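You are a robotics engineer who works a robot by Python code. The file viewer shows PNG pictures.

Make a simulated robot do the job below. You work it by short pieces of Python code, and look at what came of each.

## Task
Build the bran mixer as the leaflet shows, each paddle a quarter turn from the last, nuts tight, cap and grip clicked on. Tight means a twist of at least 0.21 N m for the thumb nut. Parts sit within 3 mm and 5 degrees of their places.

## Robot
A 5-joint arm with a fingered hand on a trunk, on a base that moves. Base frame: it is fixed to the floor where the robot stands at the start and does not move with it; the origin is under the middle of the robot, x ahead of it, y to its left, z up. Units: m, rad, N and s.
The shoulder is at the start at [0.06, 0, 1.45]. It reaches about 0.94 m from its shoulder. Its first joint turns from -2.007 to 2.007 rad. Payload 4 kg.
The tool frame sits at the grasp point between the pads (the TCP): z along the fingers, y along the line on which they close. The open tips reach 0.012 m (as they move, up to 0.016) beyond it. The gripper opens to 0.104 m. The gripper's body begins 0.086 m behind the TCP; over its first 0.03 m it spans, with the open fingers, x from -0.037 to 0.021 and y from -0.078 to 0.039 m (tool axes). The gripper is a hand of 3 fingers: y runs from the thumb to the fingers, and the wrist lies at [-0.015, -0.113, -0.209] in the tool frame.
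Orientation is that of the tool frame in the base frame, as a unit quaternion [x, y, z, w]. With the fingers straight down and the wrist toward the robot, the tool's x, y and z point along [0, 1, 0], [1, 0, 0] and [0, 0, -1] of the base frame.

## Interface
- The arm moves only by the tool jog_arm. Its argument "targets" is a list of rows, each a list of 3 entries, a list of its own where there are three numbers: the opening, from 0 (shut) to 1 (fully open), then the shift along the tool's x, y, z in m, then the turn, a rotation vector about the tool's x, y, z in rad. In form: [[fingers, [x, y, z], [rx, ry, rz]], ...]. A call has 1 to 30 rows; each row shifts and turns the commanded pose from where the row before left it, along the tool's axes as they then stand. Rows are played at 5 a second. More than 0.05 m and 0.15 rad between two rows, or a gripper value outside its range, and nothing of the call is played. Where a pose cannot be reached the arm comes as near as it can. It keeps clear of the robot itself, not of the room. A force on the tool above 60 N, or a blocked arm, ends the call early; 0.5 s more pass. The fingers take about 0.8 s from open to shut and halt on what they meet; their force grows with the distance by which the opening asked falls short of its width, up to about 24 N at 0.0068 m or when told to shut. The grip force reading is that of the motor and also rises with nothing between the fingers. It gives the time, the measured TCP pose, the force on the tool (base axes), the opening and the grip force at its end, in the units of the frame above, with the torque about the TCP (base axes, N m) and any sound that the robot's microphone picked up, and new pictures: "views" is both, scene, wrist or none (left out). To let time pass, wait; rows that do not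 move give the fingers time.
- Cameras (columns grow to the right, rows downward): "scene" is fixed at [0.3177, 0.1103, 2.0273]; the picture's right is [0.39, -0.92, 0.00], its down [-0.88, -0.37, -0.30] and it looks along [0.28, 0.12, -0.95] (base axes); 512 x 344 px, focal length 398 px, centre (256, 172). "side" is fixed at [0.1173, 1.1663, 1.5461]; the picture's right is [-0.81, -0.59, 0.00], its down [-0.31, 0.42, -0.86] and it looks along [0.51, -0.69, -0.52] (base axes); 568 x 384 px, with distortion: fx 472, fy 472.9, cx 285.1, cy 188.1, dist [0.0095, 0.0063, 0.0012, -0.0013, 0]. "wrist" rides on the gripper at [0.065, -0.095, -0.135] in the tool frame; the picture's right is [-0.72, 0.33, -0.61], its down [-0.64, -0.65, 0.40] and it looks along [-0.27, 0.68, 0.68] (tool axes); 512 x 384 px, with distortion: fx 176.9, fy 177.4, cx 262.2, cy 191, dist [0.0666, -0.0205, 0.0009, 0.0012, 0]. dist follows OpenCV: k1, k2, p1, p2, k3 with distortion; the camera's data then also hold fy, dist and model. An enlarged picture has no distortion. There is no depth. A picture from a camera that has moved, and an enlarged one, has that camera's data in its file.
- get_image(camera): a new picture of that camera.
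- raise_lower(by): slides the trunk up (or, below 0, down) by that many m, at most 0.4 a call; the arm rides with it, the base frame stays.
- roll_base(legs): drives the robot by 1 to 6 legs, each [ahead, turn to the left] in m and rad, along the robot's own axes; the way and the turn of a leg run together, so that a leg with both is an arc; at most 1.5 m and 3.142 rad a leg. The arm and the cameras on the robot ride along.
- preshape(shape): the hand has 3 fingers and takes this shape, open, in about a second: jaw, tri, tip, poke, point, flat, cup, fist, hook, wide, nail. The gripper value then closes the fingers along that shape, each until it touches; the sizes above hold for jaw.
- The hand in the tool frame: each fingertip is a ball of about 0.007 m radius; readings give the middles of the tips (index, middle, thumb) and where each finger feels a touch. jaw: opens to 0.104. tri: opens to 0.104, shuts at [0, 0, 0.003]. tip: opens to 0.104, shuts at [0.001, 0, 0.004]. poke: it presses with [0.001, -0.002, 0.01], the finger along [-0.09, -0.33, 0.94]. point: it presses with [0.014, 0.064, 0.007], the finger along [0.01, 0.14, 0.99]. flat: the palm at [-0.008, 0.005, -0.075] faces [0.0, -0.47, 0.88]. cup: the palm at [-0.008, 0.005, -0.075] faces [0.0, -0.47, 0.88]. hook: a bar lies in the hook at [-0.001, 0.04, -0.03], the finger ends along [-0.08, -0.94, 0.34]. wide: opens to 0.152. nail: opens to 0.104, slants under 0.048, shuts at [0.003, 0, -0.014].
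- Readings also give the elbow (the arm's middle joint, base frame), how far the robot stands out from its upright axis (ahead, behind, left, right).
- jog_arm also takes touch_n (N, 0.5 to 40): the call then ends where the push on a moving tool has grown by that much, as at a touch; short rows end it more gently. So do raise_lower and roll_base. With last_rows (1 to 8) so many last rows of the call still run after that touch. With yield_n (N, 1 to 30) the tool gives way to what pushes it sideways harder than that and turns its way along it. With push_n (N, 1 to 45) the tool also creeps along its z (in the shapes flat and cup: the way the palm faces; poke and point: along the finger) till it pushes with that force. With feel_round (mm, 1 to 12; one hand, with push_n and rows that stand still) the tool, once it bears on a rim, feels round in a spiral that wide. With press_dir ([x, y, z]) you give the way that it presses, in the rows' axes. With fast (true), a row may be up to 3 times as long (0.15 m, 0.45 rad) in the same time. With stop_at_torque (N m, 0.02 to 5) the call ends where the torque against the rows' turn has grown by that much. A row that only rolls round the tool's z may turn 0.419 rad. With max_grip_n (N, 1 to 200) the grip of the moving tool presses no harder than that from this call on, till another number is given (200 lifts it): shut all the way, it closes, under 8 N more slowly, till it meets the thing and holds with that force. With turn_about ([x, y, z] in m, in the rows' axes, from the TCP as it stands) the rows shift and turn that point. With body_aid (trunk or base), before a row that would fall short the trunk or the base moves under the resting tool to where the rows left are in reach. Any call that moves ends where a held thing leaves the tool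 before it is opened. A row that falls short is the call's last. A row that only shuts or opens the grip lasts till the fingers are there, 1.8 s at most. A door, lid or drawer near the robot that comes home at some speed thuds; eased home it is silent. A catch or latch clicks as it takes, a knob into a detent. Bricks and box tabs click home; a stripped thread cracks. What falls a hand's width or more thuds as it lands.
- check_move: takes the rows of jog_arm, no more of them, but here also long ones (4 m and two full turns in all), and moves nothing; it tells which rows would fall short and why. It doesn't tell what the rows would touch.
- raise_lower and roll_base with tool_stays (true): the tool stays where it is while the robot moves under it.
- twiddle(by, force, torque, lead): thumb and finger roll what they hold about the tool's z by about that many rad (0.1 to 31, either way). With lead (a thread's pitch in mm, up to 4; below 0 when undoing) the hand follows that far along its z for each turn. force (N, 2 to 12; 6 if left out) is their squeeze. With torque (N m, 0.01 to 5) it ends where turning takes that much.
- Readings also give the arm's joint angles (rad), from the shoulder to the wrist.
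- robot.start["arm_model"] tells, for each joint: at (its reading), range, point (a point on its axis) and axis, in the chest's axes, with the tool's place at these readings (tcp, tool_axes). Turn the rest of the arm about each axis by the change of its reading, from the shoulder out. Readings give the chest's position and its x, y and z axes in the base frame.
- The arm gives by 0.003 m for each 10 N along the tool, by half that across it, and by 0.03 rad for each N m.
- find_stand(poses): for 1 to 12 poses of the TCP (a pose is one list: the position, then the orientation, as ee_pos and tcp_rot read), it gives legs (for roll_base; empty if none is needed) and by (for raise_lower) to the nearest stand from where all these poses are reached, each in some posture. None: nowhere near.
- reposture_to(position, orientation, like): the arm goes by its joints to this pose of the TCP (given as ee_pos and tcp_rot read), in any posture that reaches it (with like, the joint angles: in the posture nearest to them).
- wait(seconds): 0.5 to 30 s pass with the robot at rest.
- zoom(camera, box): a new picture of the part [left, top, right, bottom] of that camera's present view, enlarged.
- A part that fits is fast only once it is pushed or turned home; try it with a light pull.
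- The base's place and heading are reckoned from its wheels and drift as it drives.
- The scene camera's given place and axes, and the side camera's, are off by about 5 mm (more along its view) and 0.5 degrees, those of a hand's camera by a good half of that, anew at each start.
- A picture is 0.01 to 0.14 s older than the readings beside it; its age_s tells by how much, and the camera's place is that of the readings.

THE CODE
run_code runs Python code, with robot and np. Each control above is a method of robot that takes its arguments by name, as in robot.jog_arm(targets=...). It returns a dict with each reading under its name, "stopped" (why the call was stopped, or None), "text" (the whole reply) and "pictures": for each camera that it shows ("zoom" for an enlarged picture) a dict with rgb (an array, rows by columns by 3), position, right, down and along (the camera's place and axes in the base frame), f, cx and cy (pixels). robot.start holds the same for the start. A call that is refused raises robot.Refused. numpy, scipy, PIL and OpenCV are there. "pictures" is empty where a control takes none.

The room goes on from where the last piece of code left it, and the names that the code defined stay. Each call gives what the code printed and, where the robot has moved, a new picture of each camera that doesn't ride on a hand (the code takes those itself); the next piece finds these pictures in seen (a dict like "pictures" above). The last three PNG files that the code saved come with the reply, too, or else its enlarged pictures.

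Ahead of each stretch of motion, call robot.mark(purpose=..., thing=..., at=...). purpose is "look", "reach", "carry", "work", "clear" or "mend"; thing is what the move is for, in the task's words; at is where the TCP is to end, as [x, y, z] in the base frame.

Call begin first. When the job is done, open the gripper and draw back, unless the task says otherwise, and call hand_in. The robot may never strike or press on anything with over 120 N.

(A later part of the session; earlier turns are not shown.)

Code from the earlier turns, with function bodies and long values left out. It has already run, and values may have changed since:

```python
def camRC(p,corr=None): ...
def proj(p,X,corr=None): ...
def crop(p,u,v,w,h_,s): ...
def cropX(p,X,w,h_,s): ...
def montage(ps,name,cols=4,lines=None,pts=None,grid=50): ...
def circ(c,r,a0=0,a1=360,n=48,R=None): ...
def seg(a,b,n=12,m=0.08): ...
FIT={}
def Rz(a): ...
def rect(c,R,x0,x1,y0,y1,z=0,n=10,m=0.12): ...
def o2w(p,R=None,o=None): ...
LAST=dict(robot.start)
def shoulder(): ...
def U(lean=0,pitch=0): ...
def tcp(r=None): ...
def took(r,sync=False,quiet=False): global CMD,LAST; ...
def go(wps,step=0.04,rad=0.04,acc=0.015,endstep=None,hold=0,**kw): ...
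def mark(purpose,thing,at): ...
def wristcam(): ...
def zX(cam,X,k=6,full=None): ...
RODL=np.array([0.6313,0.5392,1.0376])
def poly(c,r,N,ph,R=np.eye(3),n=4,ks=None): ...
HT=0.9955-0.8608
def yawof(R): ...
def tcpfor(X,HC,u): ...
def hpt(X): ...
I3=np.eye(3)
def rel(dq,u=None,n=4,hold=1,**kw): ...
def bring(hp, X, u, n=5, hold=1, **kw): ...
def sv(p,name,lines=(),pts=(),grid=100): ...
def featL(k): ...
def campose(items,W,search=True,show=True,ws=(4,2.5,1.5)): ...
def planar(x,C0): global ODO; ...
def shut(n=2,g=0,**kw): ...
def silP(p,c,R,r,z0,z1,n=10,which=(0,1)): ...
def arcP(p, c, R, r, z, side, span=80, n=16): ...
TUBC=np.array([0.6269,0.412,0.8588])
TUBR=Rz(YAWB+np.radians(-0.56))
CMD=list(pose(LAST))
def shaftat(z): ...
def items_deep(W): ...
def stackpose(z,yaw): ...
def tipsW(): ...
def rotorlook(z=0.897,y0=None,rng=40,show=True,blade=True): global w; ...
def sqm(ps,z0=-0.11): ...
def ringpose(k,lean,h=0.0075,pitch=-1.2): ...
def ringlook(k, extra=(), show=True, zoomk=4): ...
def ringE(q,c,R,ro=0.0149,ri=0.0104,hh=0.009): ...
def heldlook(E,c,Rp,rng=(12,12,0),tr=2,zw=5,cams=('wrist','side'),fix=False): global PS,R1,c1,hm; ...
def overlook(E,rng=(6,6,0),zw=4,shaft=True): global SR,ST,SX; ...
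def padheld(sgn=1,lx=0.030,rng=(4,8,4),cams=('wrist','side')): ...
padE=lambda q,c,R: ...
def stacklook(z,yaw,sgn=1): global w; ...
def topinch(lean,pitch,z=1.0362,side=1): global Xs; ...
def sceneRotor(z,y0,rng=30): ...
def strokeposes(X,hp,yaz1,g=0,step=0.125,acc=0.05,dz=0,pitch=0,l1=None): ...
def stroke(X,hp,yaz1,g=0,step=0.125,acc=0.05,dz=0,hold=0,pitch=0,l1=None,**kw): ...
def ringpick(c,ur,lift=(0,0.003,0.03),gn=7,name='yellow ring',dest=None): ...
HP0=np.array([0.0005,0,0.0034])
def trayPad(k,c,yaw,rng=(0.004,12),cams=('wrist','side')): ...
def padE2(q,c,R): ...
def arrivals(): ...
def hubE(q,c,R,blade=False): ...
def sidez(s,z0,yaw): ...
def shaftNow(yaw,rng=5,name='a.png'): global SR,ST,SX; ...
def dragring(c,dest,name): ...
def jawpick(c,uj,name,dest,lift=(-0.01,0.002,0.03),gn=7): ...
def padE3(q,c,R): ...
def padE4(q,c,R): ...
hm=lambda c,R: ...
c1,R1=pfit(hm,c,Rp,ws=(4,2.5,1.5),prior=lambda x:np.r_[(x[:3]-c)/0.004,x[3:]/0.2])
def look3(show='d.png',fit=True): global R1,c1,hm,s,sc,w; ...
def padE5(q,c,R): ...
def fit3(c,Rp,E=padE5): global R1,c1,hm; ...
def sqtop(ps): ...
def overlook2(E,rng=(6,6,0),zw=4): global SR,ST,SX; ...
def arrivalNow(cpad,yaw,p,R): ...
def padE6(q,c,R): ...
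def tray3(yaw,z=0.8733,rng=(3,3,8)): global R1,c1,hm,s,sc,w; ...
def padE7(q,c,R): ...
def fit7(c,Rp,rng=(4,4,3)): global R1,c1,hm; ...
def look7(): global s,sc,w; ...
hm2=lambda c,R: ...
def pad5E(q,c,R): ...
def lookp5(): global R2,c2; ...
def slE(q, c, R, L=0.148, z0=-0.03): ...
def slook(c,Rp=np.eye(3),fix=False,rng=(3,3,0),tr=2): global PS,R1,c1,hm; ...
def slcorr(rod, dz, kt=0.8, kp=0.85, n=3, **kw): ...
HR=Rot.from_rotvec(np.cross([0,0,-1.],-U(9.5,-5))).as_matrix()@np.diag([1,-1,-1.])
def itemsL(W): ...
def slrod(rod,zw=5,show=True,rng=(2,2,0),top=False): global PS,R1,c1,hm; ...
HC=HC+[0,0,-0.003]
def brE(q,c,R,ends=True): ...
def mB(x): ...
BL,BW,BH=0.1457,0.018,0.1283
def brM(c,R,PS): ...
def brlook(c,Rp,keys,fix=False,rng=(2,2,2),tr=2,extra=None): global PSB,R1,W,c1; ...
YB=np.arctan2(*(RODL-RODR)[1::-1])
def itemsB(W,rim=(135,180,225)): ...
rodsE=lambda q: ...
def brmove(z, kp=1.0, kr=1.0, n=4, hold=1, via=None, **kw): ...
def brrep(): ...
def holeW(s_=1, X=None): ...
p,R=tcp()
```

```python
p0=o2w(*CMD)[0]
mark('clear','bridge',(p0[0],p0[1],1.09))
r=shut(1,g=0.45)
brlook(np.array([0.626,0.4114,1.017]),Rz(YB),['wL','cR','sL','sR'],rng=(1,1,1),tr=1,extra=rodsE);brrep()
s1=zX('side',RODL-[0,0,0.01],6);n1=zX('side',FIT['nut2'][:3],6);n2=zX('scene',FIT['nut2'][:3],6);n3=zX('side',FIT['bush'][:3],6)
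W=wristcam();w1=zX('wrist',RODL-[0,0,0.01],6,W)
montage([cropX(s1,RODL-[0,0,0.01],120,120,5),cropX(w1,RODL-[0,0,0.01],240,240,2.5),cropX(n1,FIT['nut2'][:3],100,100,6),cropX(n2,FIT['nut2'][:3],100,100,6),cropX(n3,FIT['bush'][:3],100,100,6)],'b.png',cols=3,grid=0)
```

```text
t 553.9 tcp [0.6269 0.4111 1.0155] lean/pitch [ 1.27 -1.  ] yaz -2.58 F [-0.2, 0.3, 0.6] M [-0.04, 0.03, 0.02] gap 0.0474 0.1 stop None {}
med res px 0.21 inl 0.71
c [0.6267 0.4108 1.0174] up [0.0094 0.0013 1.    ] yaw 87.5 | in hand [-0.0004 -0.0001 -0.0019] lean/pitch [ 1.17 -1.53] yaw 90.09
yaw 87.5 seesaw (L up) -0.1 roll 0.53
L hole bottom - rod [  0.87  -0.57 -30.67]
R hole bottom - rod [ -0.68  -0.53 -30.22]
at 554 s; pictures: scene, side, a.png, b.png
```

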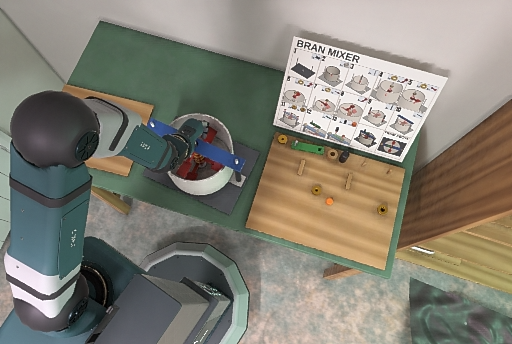

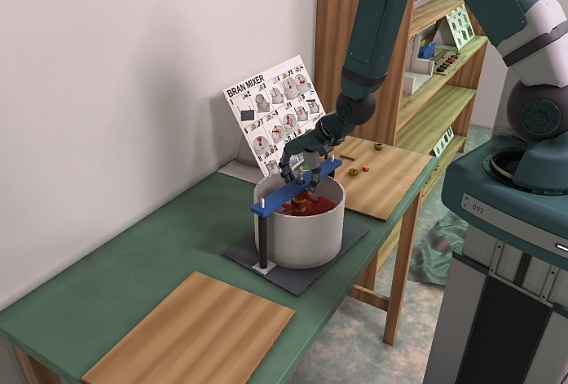

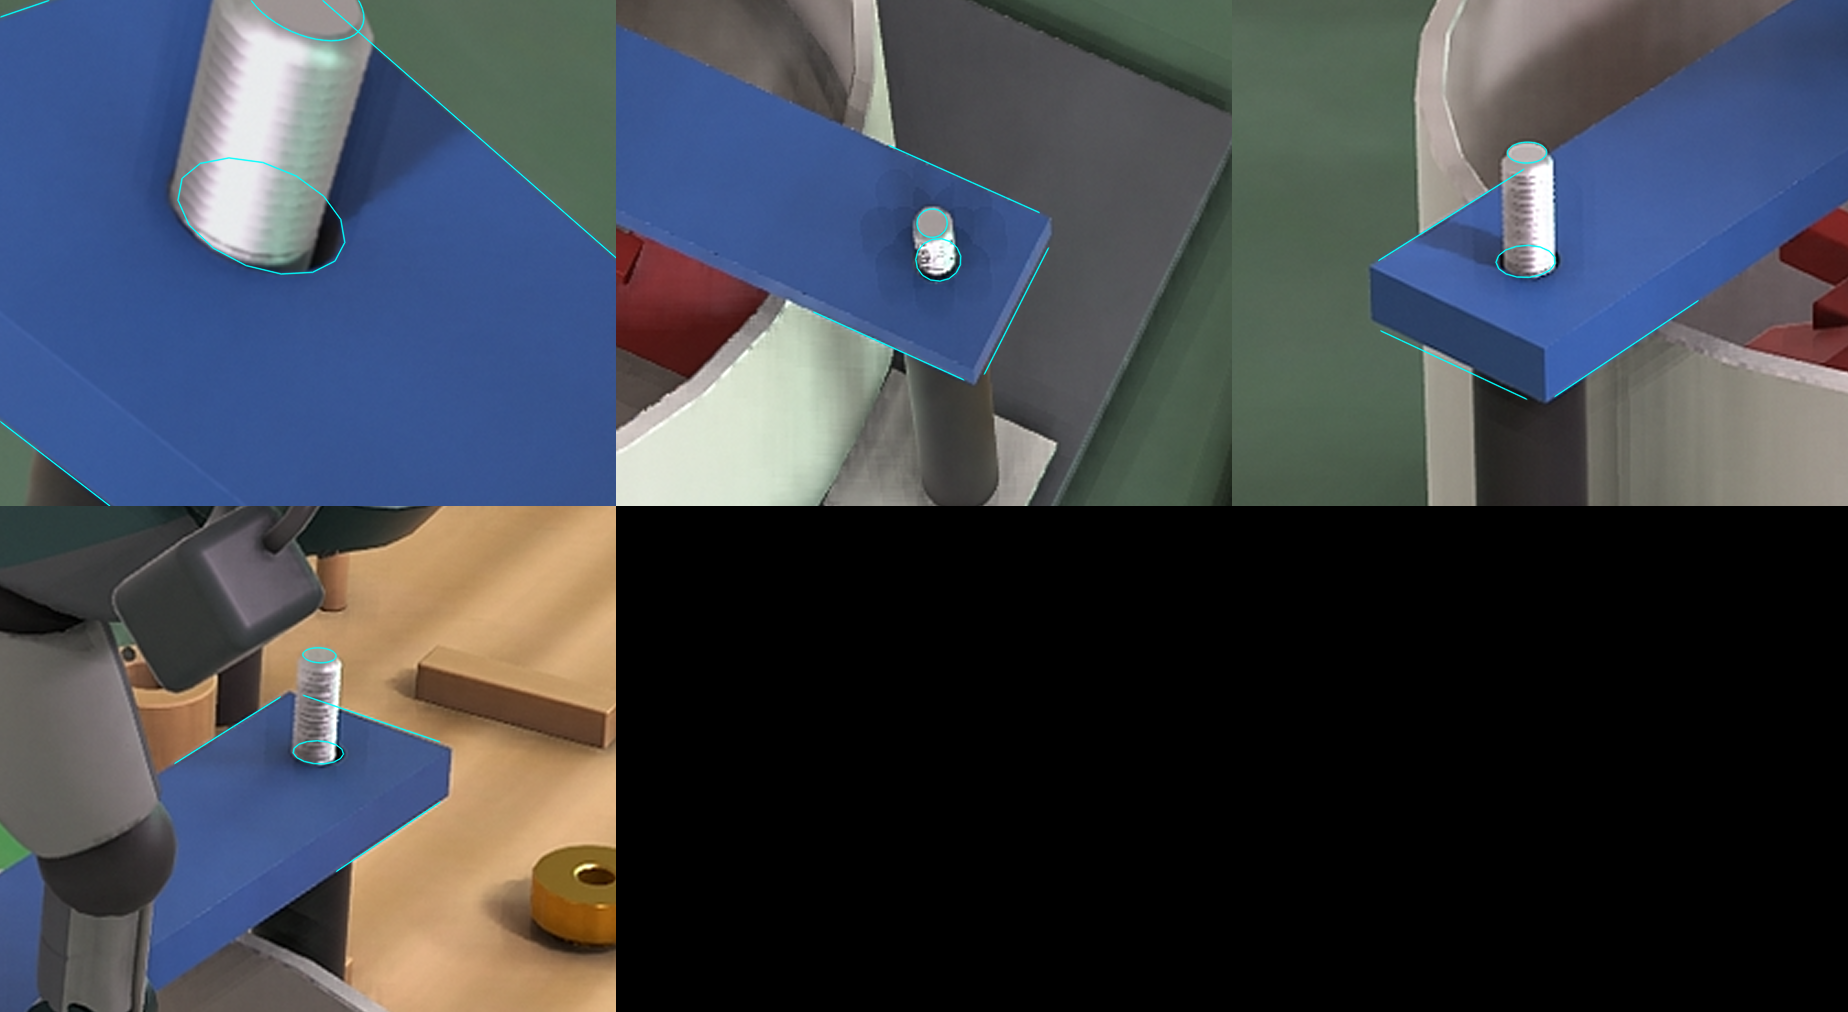

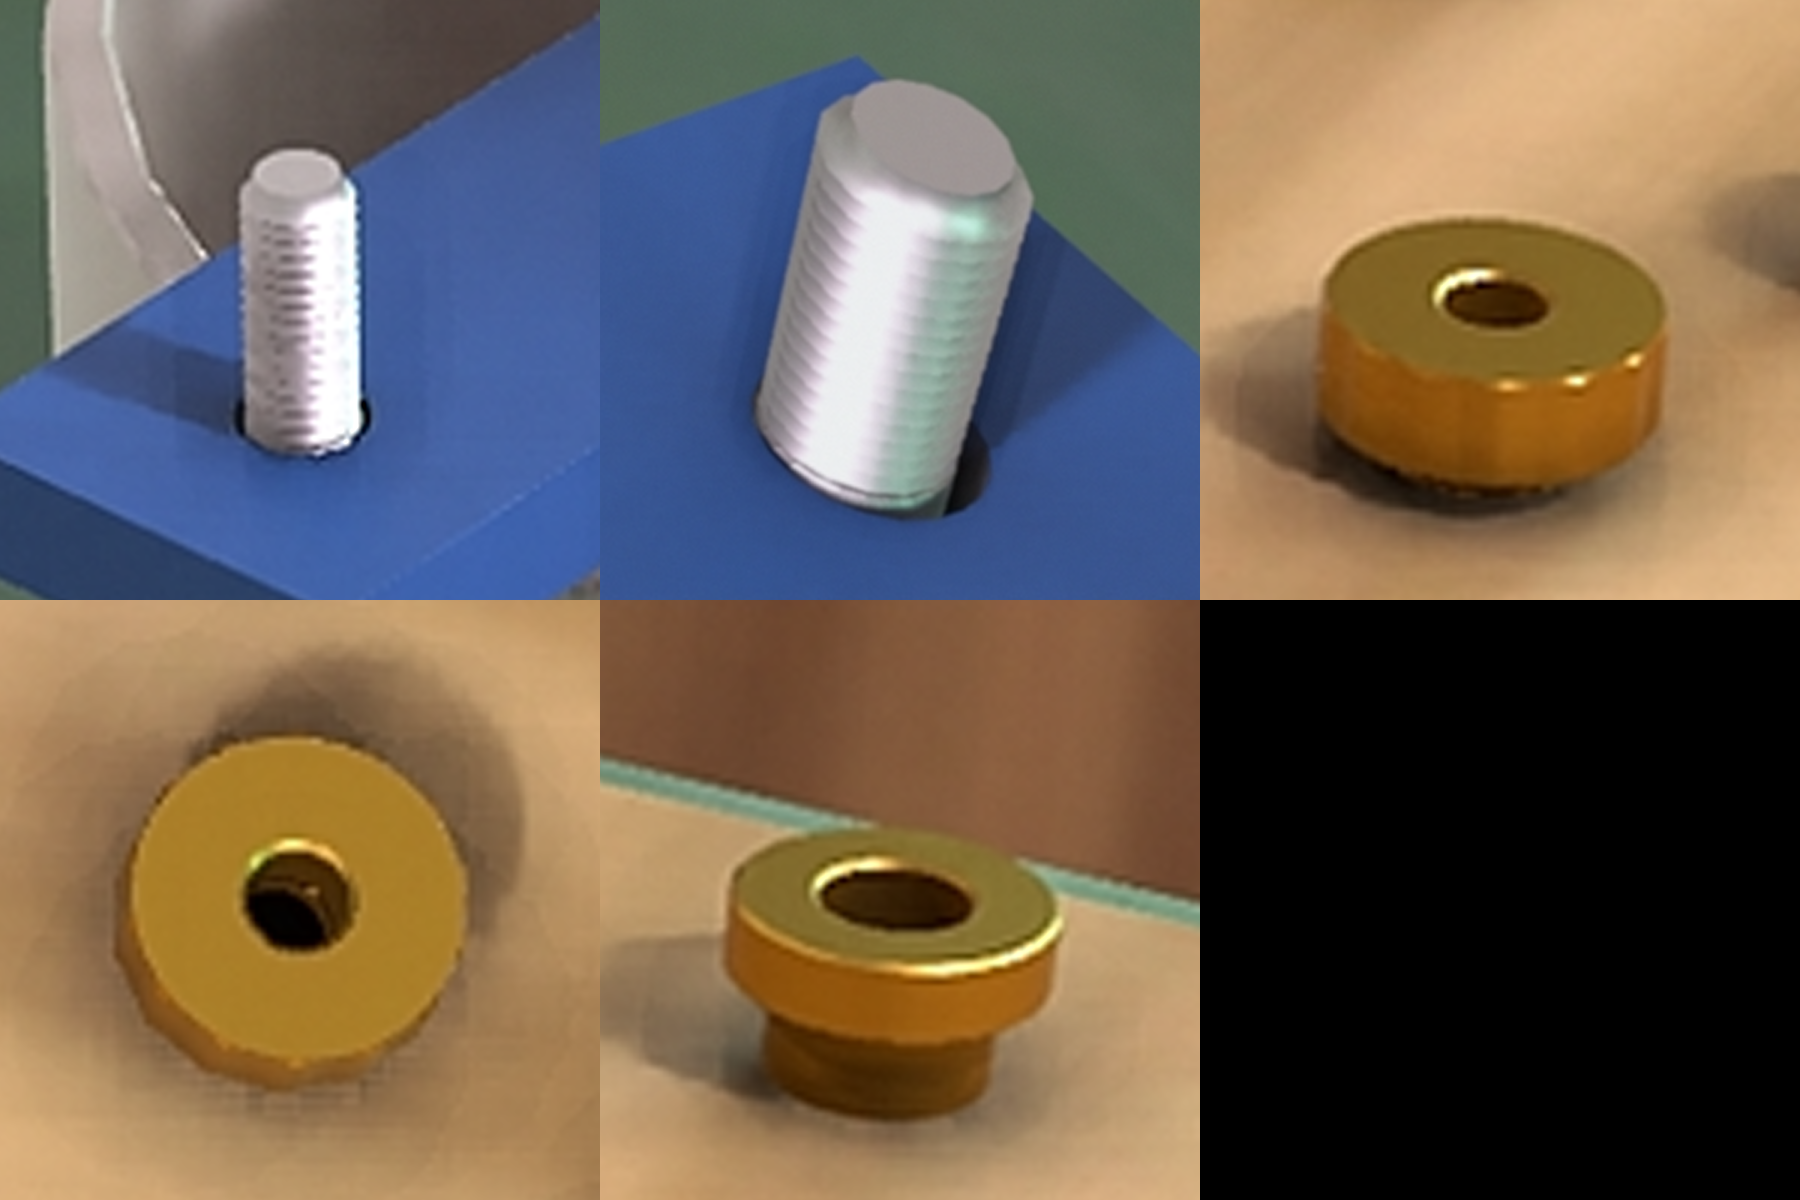

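```python
BRZ=1.0172
p0=o2w(*CMD)[0]
r=go([(p0+[0,0,0.05],None,0.45),(p0+[0.02,0,0.085],U(0,0),0.45)],step=0.025,rad=0.02,acc=0.01,endstep=0.01)
mark('reach','thumb nut 1',(0.6787,0.0522,0.87))
r=took(robot.roll_base(legs=[[-0.25,0]]),sync=True);print(r['robot x, y, heading'])
STAND='mid2'
r=took(robot.preshape(shape='tip'),sync=True);GRIP=1.0
print(shoulder())
def itemsT(W,keys=('nut1','nut2','cap','bush','crank','grip')):
    it=[]
    for k in keys:
        if k=='cap':c=np.array([*FIT[k][:2],0.8721]);L=[circ(c,0.0085,n=28)]
        elif k=='grip':c=np.array([*FIT[k][:2],0.9072]);L=[circ(c,0.0083,n=28)]
        else:c=FIT[k][:3];L=featL(k)
        R_,C=camRC(W)
        if ((c-C)@R_)[2]<0.03:continue
        u,v=proj(W,c)
        if 10<u<502 and 10<v<374:it.append((zX('wrist',c,6,W),L))
    return it
W=wristcam();sv(crop(zX('wrist',FIT['nut2'][:3]+[0,0.06,0.02],1.3,W),256,192,512,384,2),'b.png',grid=0)
x=campose(itemsT(W),W,search=10);C0=camRC(W)[1]
```

```text
t 555.5 tcp [0.6463 0.4131 1.0992] lean/pitch [ 0.07 -0.41] yaz -4.05 F [-0.5, 0.1, 0.8] M [-0.02, 0.01, 0.05] gap 0.0474 0.0 stop None {}
t 557.6 tcp [0.5972 0.1616 1.0993] lean/pitch [ 0.16 -0.17] yaz -4.46 F [-0.5, 0.4, -0.1] M [0.05, 0.02, 0.01] gap 0.0474 0.2 stop None {}
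[0.1285, 0.1307, 1.366]
t 558.5 tcp [0.5981 0.1641 1.1009] lean/pitch [ 0.16 -0.17] yaz -4.46 F [-0.9, 1.3, -0.2] M [0.01, 0.0, 0.0] gap 0.096 0.1 stop None {}
[0.1405 0.1858 1.3037]
med res px 0.2 inl 0.9
camera shift mm [-0.6737 -0.9825  0.3065] rot deg [0.0606 0.0498 0.2848]
at 565 s; pictures: scene, side, b.png, a.png
```

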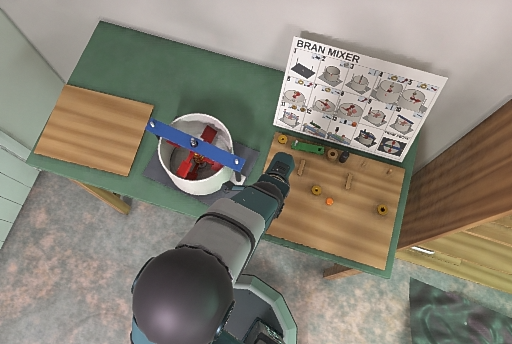

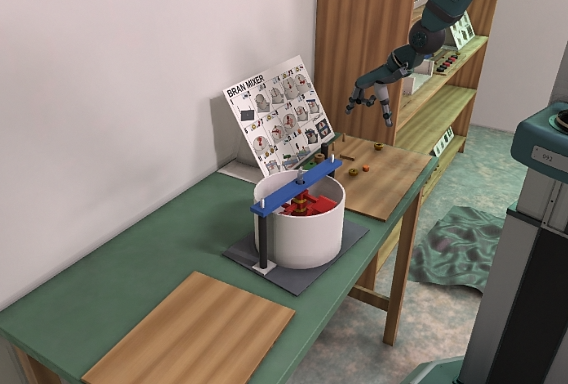

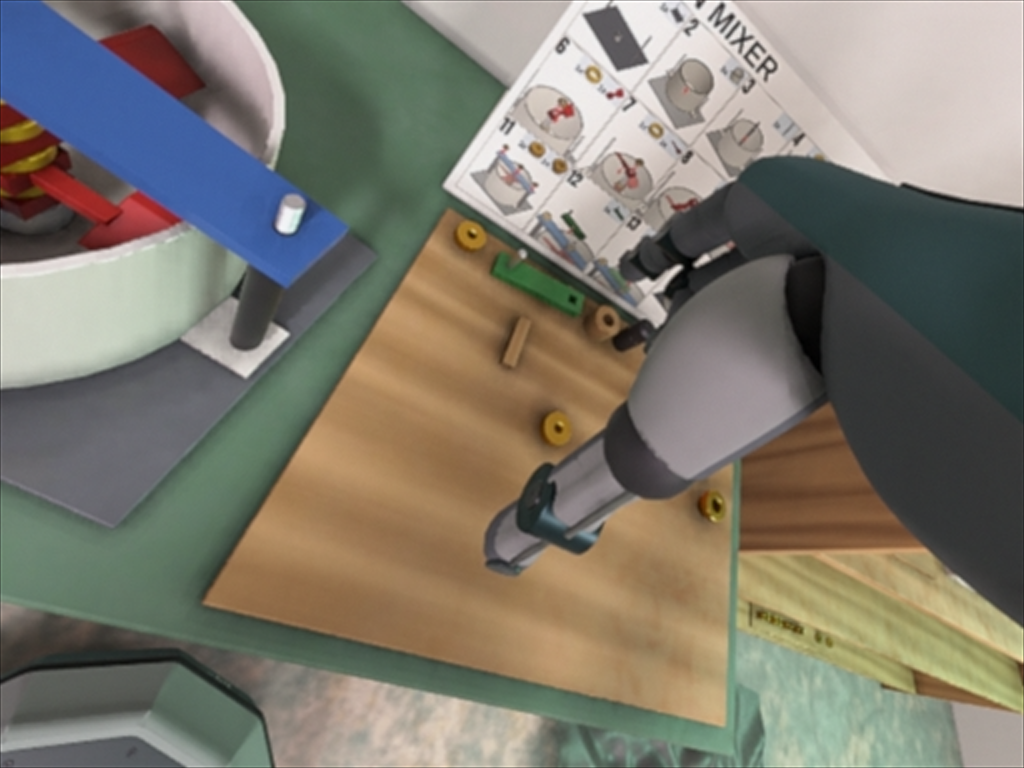

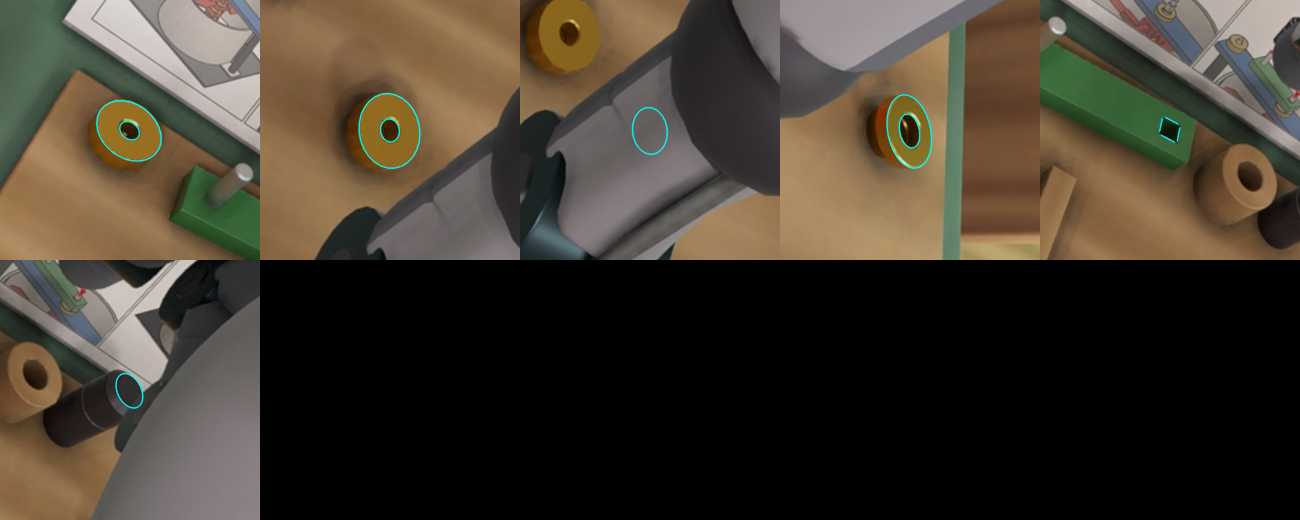

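```python
planar(x,C0)
N2=FIT['nut2'][:3].copy();u0=U(0,0)
q=tcpfor(np.array([N2[0],N2[1],0.90]),HP0,u0)
r=go([(q+[-0.008,0.01,0.06],u0,0.5),(q,u0,0.39)],step=0.04,rad=0.05,acc=0.012,endstep=0.006)
cn=ringlook('nut2',zoomk=6)
```

```text
tcp shift mm [-0.4395 -0.4017  0.1552] ODO [ 0.0011 -0.0078  0.005  -0.0015] shoulder [0.14   0.1832 1.3039]
t 569.7 tcp [0.6775 0.0506 0.9035] lean/pitch [0.02 0.16] yaz -15.24 F [0.1, 0.1, 1.2] M [0.04, 0.01, 0.02] gap 0.0383 0.1 stop None {}
med res px 0.29 inl 0.73
nut2 seen at [0.679  0.0522] off mm [ 0.2736 -0.0114]
at 570 s; pictures: scene, side, a.png
```

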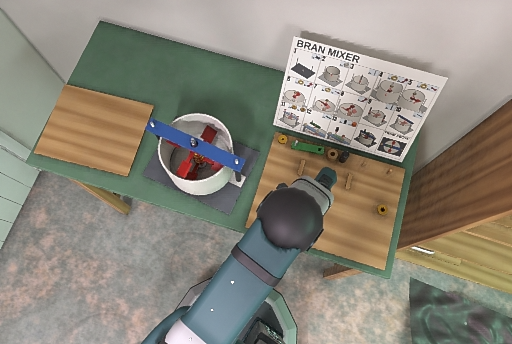

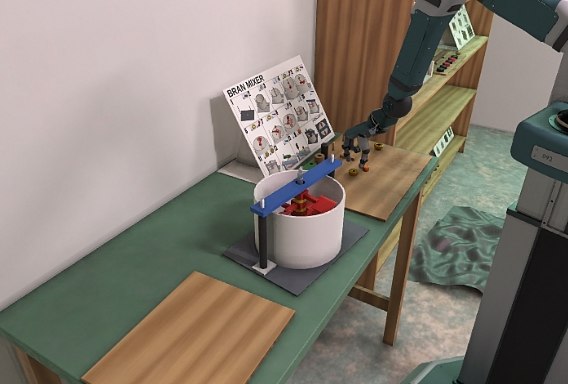

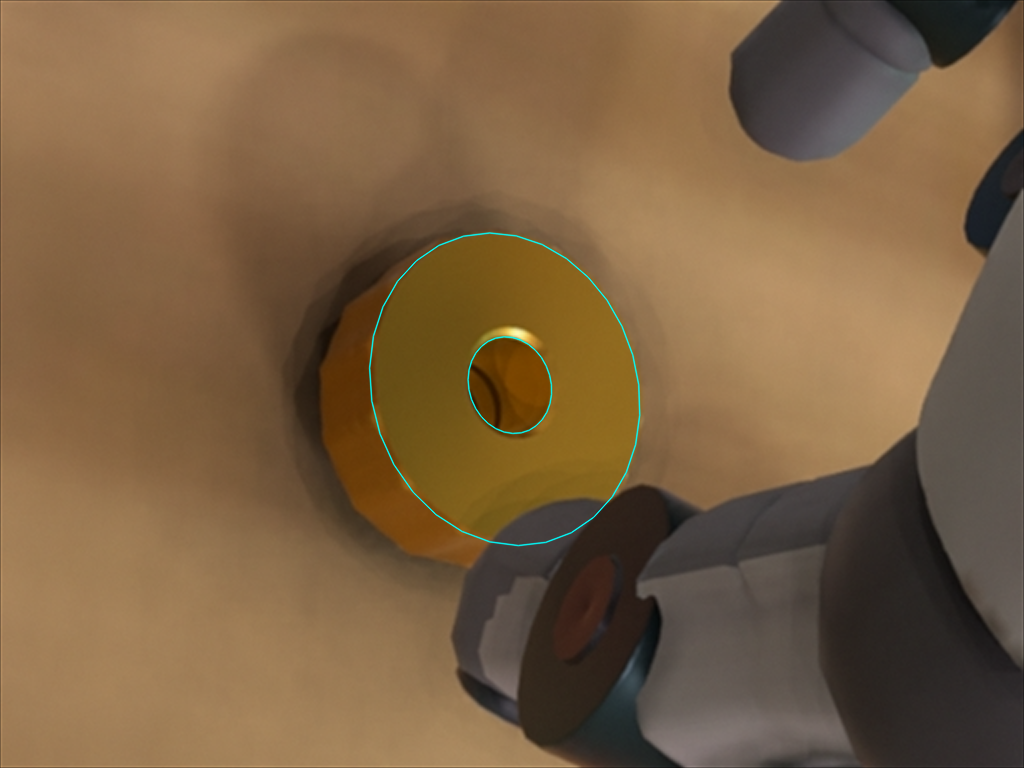

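```python
X=np.array([cn[0],cn[1],0.8662])
r=bring(HP0,X+[0,0,0.006],u0,n=4,hold=0)
r=bring(HP0,X,u0,n=2,hold=1,touch_n=3)
p,R=tcp();T_=tipsW();print(R.T@(X-p),(X-(T_[0]+T_[2])/2)*1000,LAST['fingertips'])
cn2=ringlook('nut2',zoomk=6);print('in tool',R.T@(cn2-p))
```

```text
t 570.9 tcp [0.6811 0.0533 0.8743] lean/pitch [-0.14  0.18] yaz -15.15 F [0.5, -0.3, -0.2] M [-0.01, 0.02, 0.01] gap 0.0397 0.0 stop None {}
t 571.6 tcp [0.6787 0.0504 0.8703] lean/pitch [0.02 0.16] yaz -15.24 F [-1.4, -0.2, -0.1] M [0.03, -0.01, 0.01] gap 0.0397 0.1 stop None {}
[ 0.0018 -0.0001  0.0041] [ 1.1243  1.448  -0.7047] [[0.0004, 0.0273, 0.0032], [-0.0089, -0.0037, -0.0472], [-0.0002, -0.029, 0.0035]]
med res px 0.28 inl 0.69
nut2 seen at [0.6787 0.0534] off mm [0.0115 1.2607]
in tool [ 0.0029 -0.0007 -0.001 ]
at 572 s; pictures: scene, side, a.png
```

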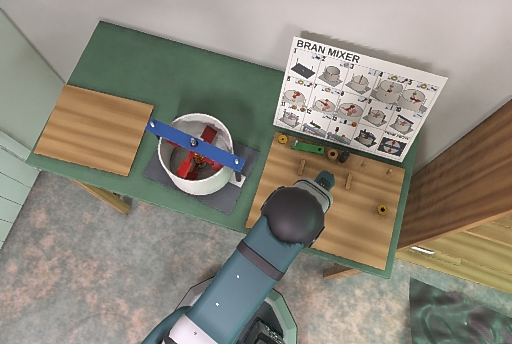

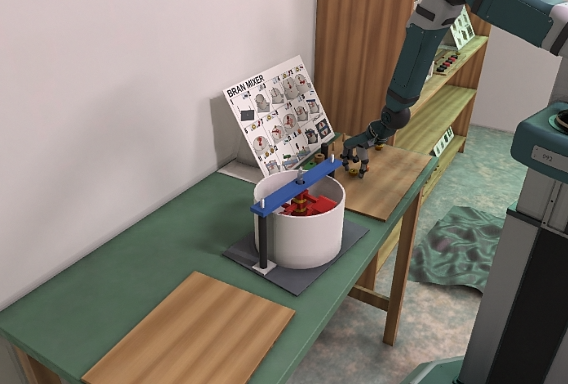

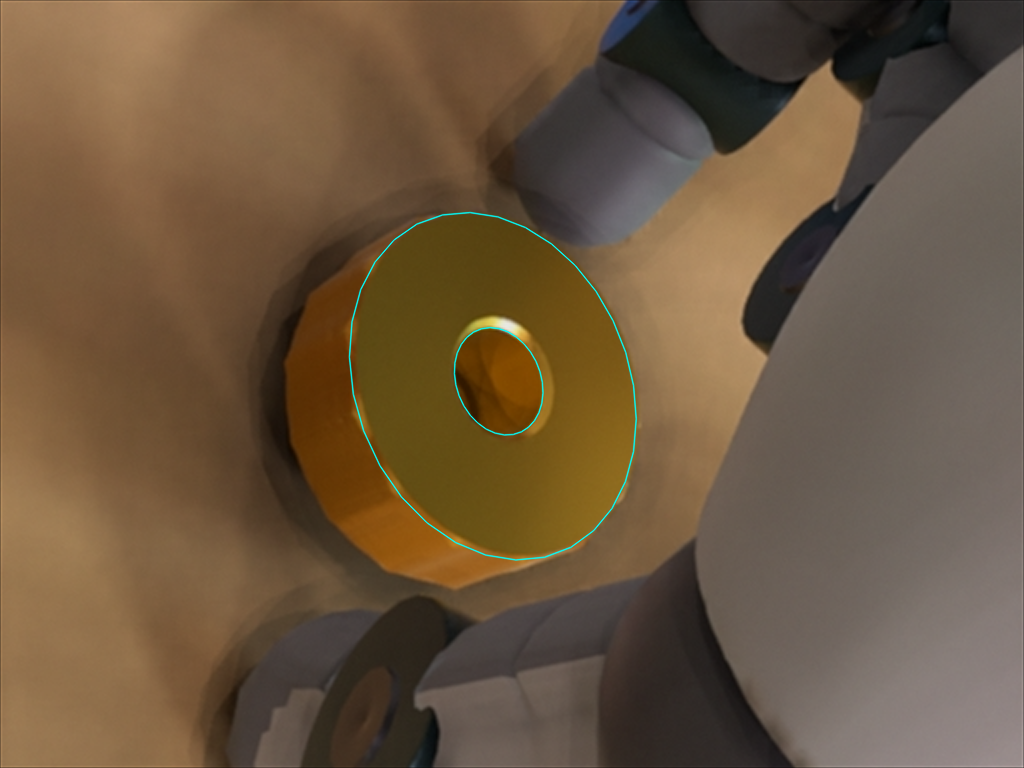

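```python
p,R=tcp()
r=rel(R@[0.0015,0.0002,0.0004],n=2,hold=0,g=0.32)
p,R=tcp();cn2=ringlook('nut2',zoomk=6,show=False);t_=R.T@(cn2-p);print('in tool',t_,R.T@(X-p),LAST['fingertips'])
if abs(t_[0]-0.0006)<0.0013:
    r=shut(2,g=0,max_grip_n=8);print(LAST['fingertips'])
def nutE(q,c,R):
    return [circ(c,0.0138,n=32,R=R),circ(c,0.0052,n=20,R=R)[:0] if False else circ(c,0.0044,n=20,R=R),arcP(q,c,R,0.0138,-0.010,1,70)]
W=wristcam();w=zX('wrist',cn,5,W);s=zX('side',cn,6);p,R=tcp()
montage([crop(w,256,192,512,384,1.6),cropX(s,cn,200,150,4)],'a.png',cols=2,lines={0:nutE(w,cn2,I3),1:nutE(s,cn2,I3)},grid=0)
```

```text
t 572.5 tcp [0.6791 0.0523 0.8692] lean/pitch [-0.14  0.18] yaz -15.15 F [0.3, -0.5, 1.1] M [0.01, 0.0, 0.04] gap 0.034 0.1 stop None {}
med res px 0.5 inl 0.58
nut2 seen at [0.6814 0.0515] off mm [ 2.7043 -0.7057]
in tool [-0.0002  0.0025 -0.0021] [-0.0002 -0.      0.003 ] [[0.0001, 0.0223, 0.004], [-0.0093, -0.0044, -0.0479], [0.0002, -0.0234, 0.0028]]
t 573.6 tcp [0.6789 0.0523 0.8689] lean/pitch [-0.14  0.18] yaz -15.15 F [-0.5, 0.2, 0.9] M [0.01, -0.03, 0.0] gap 0.0251 8.5 stop None {'touch': [[0.0001, 0.0127, 0.0041], None, [-0.0001, -0.0132, 0.0019]]}
[[-0.0002, 0.0175, 0.0044], [-0.0086, -0.004, -0.0508], [-0.0003, -0.0196, 0.0019]]
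at 574 s; pictures: scene, side, a.png
```

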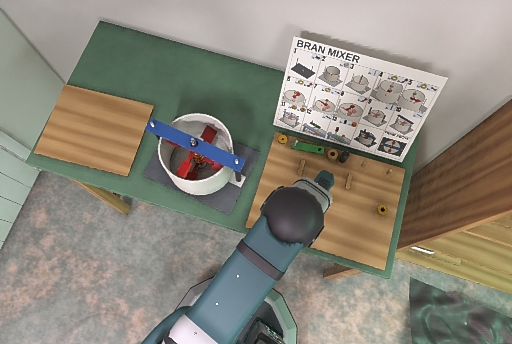

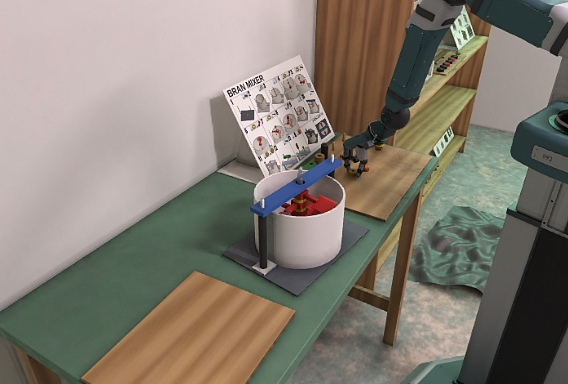

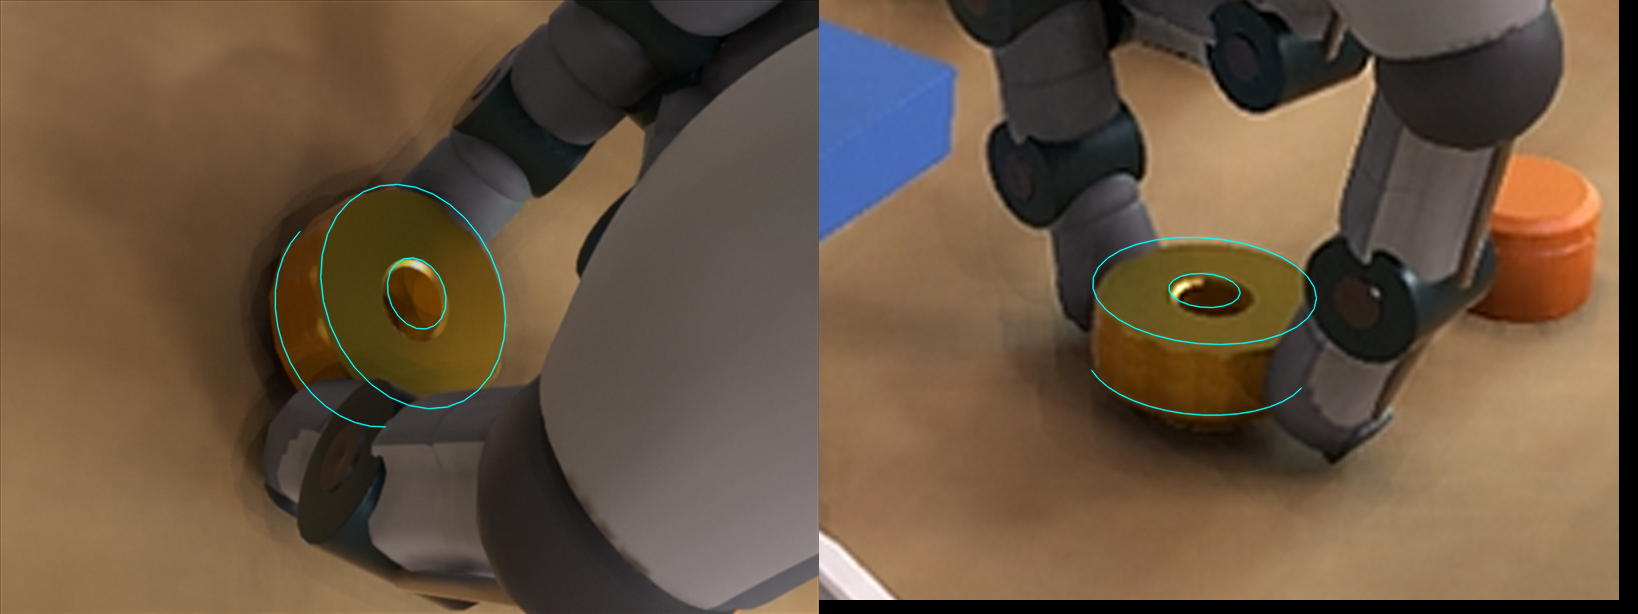

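```python
mark('carry','thumb nut 1',(RODL[0],RODL[1],1.045))
p0=o2w(*CMD)[0];r=go([(p0+[0,0,0.015],u0),(p0+[-0.005,0.012,0.04],u0)],step=0.013,rad=0.008,acc=0.004,endstep=0.009);print(LAST['fingertips'])
def nutE(q,c,R,ro=0.0138):
    return [circ(c,ro,n=32,R=R),circ(c,0.0046,n=20,R=R),arcP(q,c,R,ro,-0.010,1,70)]
p,R=tcp();heldlook(nutE,p+R@[0,0,-0.002],I3,rng=(8,8,0))
```

```text
t 575.0 tcp [0.6724 0.0645 0.9091] lean/pitch [-0.16  0.02] yaz -14.26 F [-0.2, -0.3, -1.2] M [0.0, 0.0, 0.0] gap 0.0223 8.1 stop None {'touch': [[0.0009, 0.0134, 0.0039], None, [-0.0007, -0.0138, 0.0028]]}
[[0.0, 0.0181, 0.0033], [-0.0082, -0.0031, -0.0595], [-0.0006, -0.0193, 0.0026]]
med res px 0.41 inl 0.67
c [0.6743 0.0621 0.9085] up [-0.0206  0.0211  0.9996] yaw -0.18 | in hand [-0.0019  0.0024  0.0006] lean/pitch [-1.04  1.46] yaw 14.08
at 575 s; pictures: scene, side, a.png
```

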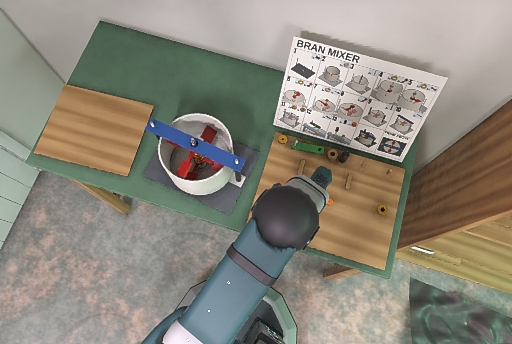

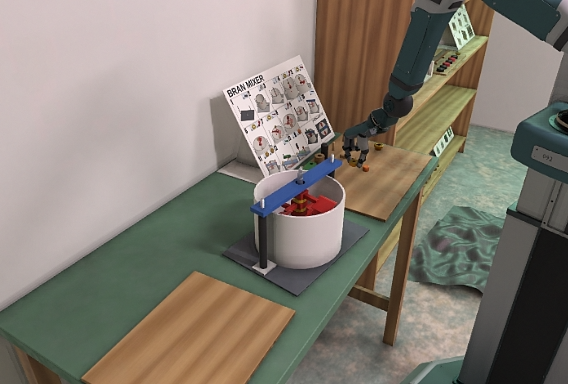

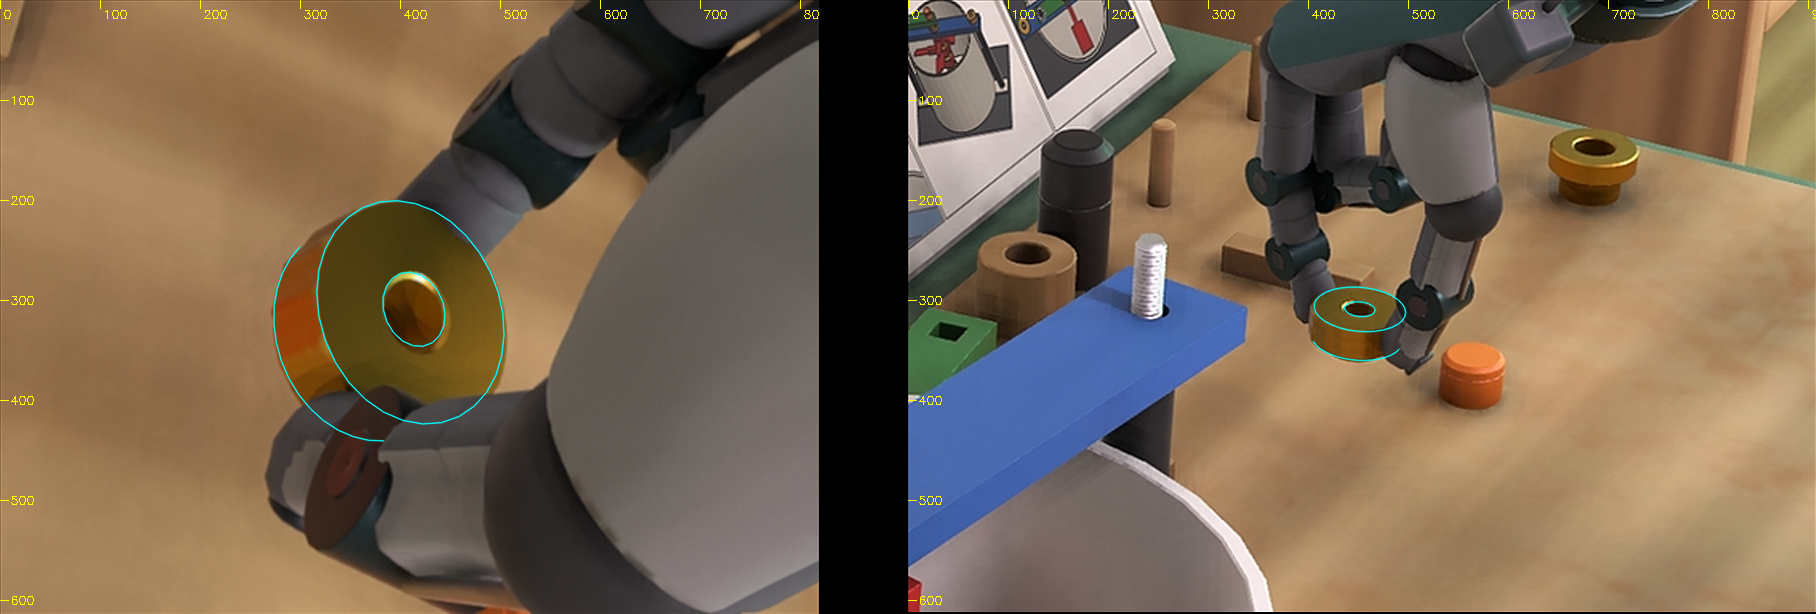

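```python
HCn,HRn=np.array([0,0,-0.002]),HR.copy()
BL=0.1454
brlook(np.array([0.6265,0.411,1.017]),Rz(np.radians(87.6)),['cL','cR','sL','sR'],rng=(0.5,0.5,0.5),tr=1,extra=rodsE);brrep();BRC,BRR=c1.copy(),Rz(yawof(R1));BRC[2]=1.0171
HC,HR=HCn,HRn
un=U(-0.5,0.7)
q=tcpfor(RODL+[0,0,0.022],HC,un);p0=o2w(*CMD)[0]
r=go([(np.array([0.655,0.12,1.09]),un),(q+[0,-0.04,0.045],un),(q,un)],step=0.04,rad=0.09,acc=0.009,endstep=0.004,hold=1);print(LAST['fingertips'])
def itemsN(rod,s_):
    P=lambda *v:BRC+BRR@np.array(v)
    def f(W):
        it=[(zX('wrist',P(s_*0.128,0,0),3.5,W),lambda q:[seg(P(s_*0.095,BW,-0.01),P(s_*BL,BW,-0.01),12),seg(P(s_*BL,-BW*0.3,0),P(s_*BL,BW,0),8)] if s_>0 else [seg(P(s_*0.095,BW,-0.01),P(s_*BL,BW,-0.01),12)])]
        t=TUBC+[0,0,HT]
        for a in((100,140,185) if s_>0 else (270,225,180)):
            k0=int(round((a-np.degrees(yawof(TUBR)))/11.25));ks=[k%32 for k in range(k0-1,k0+2)];X=t+TUBR@[0.1*np.cos(np.radians(k0*11.25)),0.1*np.sin(np.radians(k0*11.25)),0]
            u,v=proj(W,X)
            if 15<u<497 and 15<v<369:it.append((zX('wrist',X,4,W),poly(t,0.1026,32,0,TUBR,4,ks)+poly(t,0.0986,32,0,TUBR,4,ks)))
        return it
    return f
W=wristcam();w=zX('wrist',RODL,2,W);s=zX('side',RODL+[0,0,0.01],6);p,R=tcp();c=p+R@HC
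rodE=lambda q,rod:silP(q,rod,I3,0.004,-0.02,-0.002)+[circ(rod,0.003)]
montage([crop(w,256,192,512,384,1.8),crop(s,284,192,480,384,1.8)],'b.png',cols=2,lines={0:nutE(w,c,I3)+rodE(w,RODL)+rect(BRC,BRR,0.08,BL,-BW,BW),1:nutE(s,c,I3)+rodE(s,RODL)},grid=0)
```

```text
med res px 0.22 inl 0.76
c [0.6264 0.4108 1.0177] up [ 0.0079 -0.0016  1.    ] yaw 87.64 | in hand [ 0.3246 -0.1299 -0.1077] lean/pitch [-0.19 -0.44] yaw 101.89
yaw 87.64 seesaw (L up) 0.07 roll 0.45
L hole bottom - rod [  0.28  -0.48 -29.93]
R hole bottom - rod [ -0.68  -0.46 -30.24]
t 579.8 tcp [0.6316 0.5394 1.0562] lean/pitch [-0.75  0.54] yaz 33.57 F [-0.3, 0.4, -0.4] M [0.0, -0.02, 0.0] gap 0.0243 7.7 stop None {'touch': [[0.0008, 0.0144, 0.0037], None, [0.0002, -0.0137, 0.0022]]}
[[0.0, 0.0179, 0.0047], [-0.0088, -0.0019, -0.0598], [0.0012, -0.0195, 0.0027]]
at 580 s; pictures: scene, side, a.png, b.png
```

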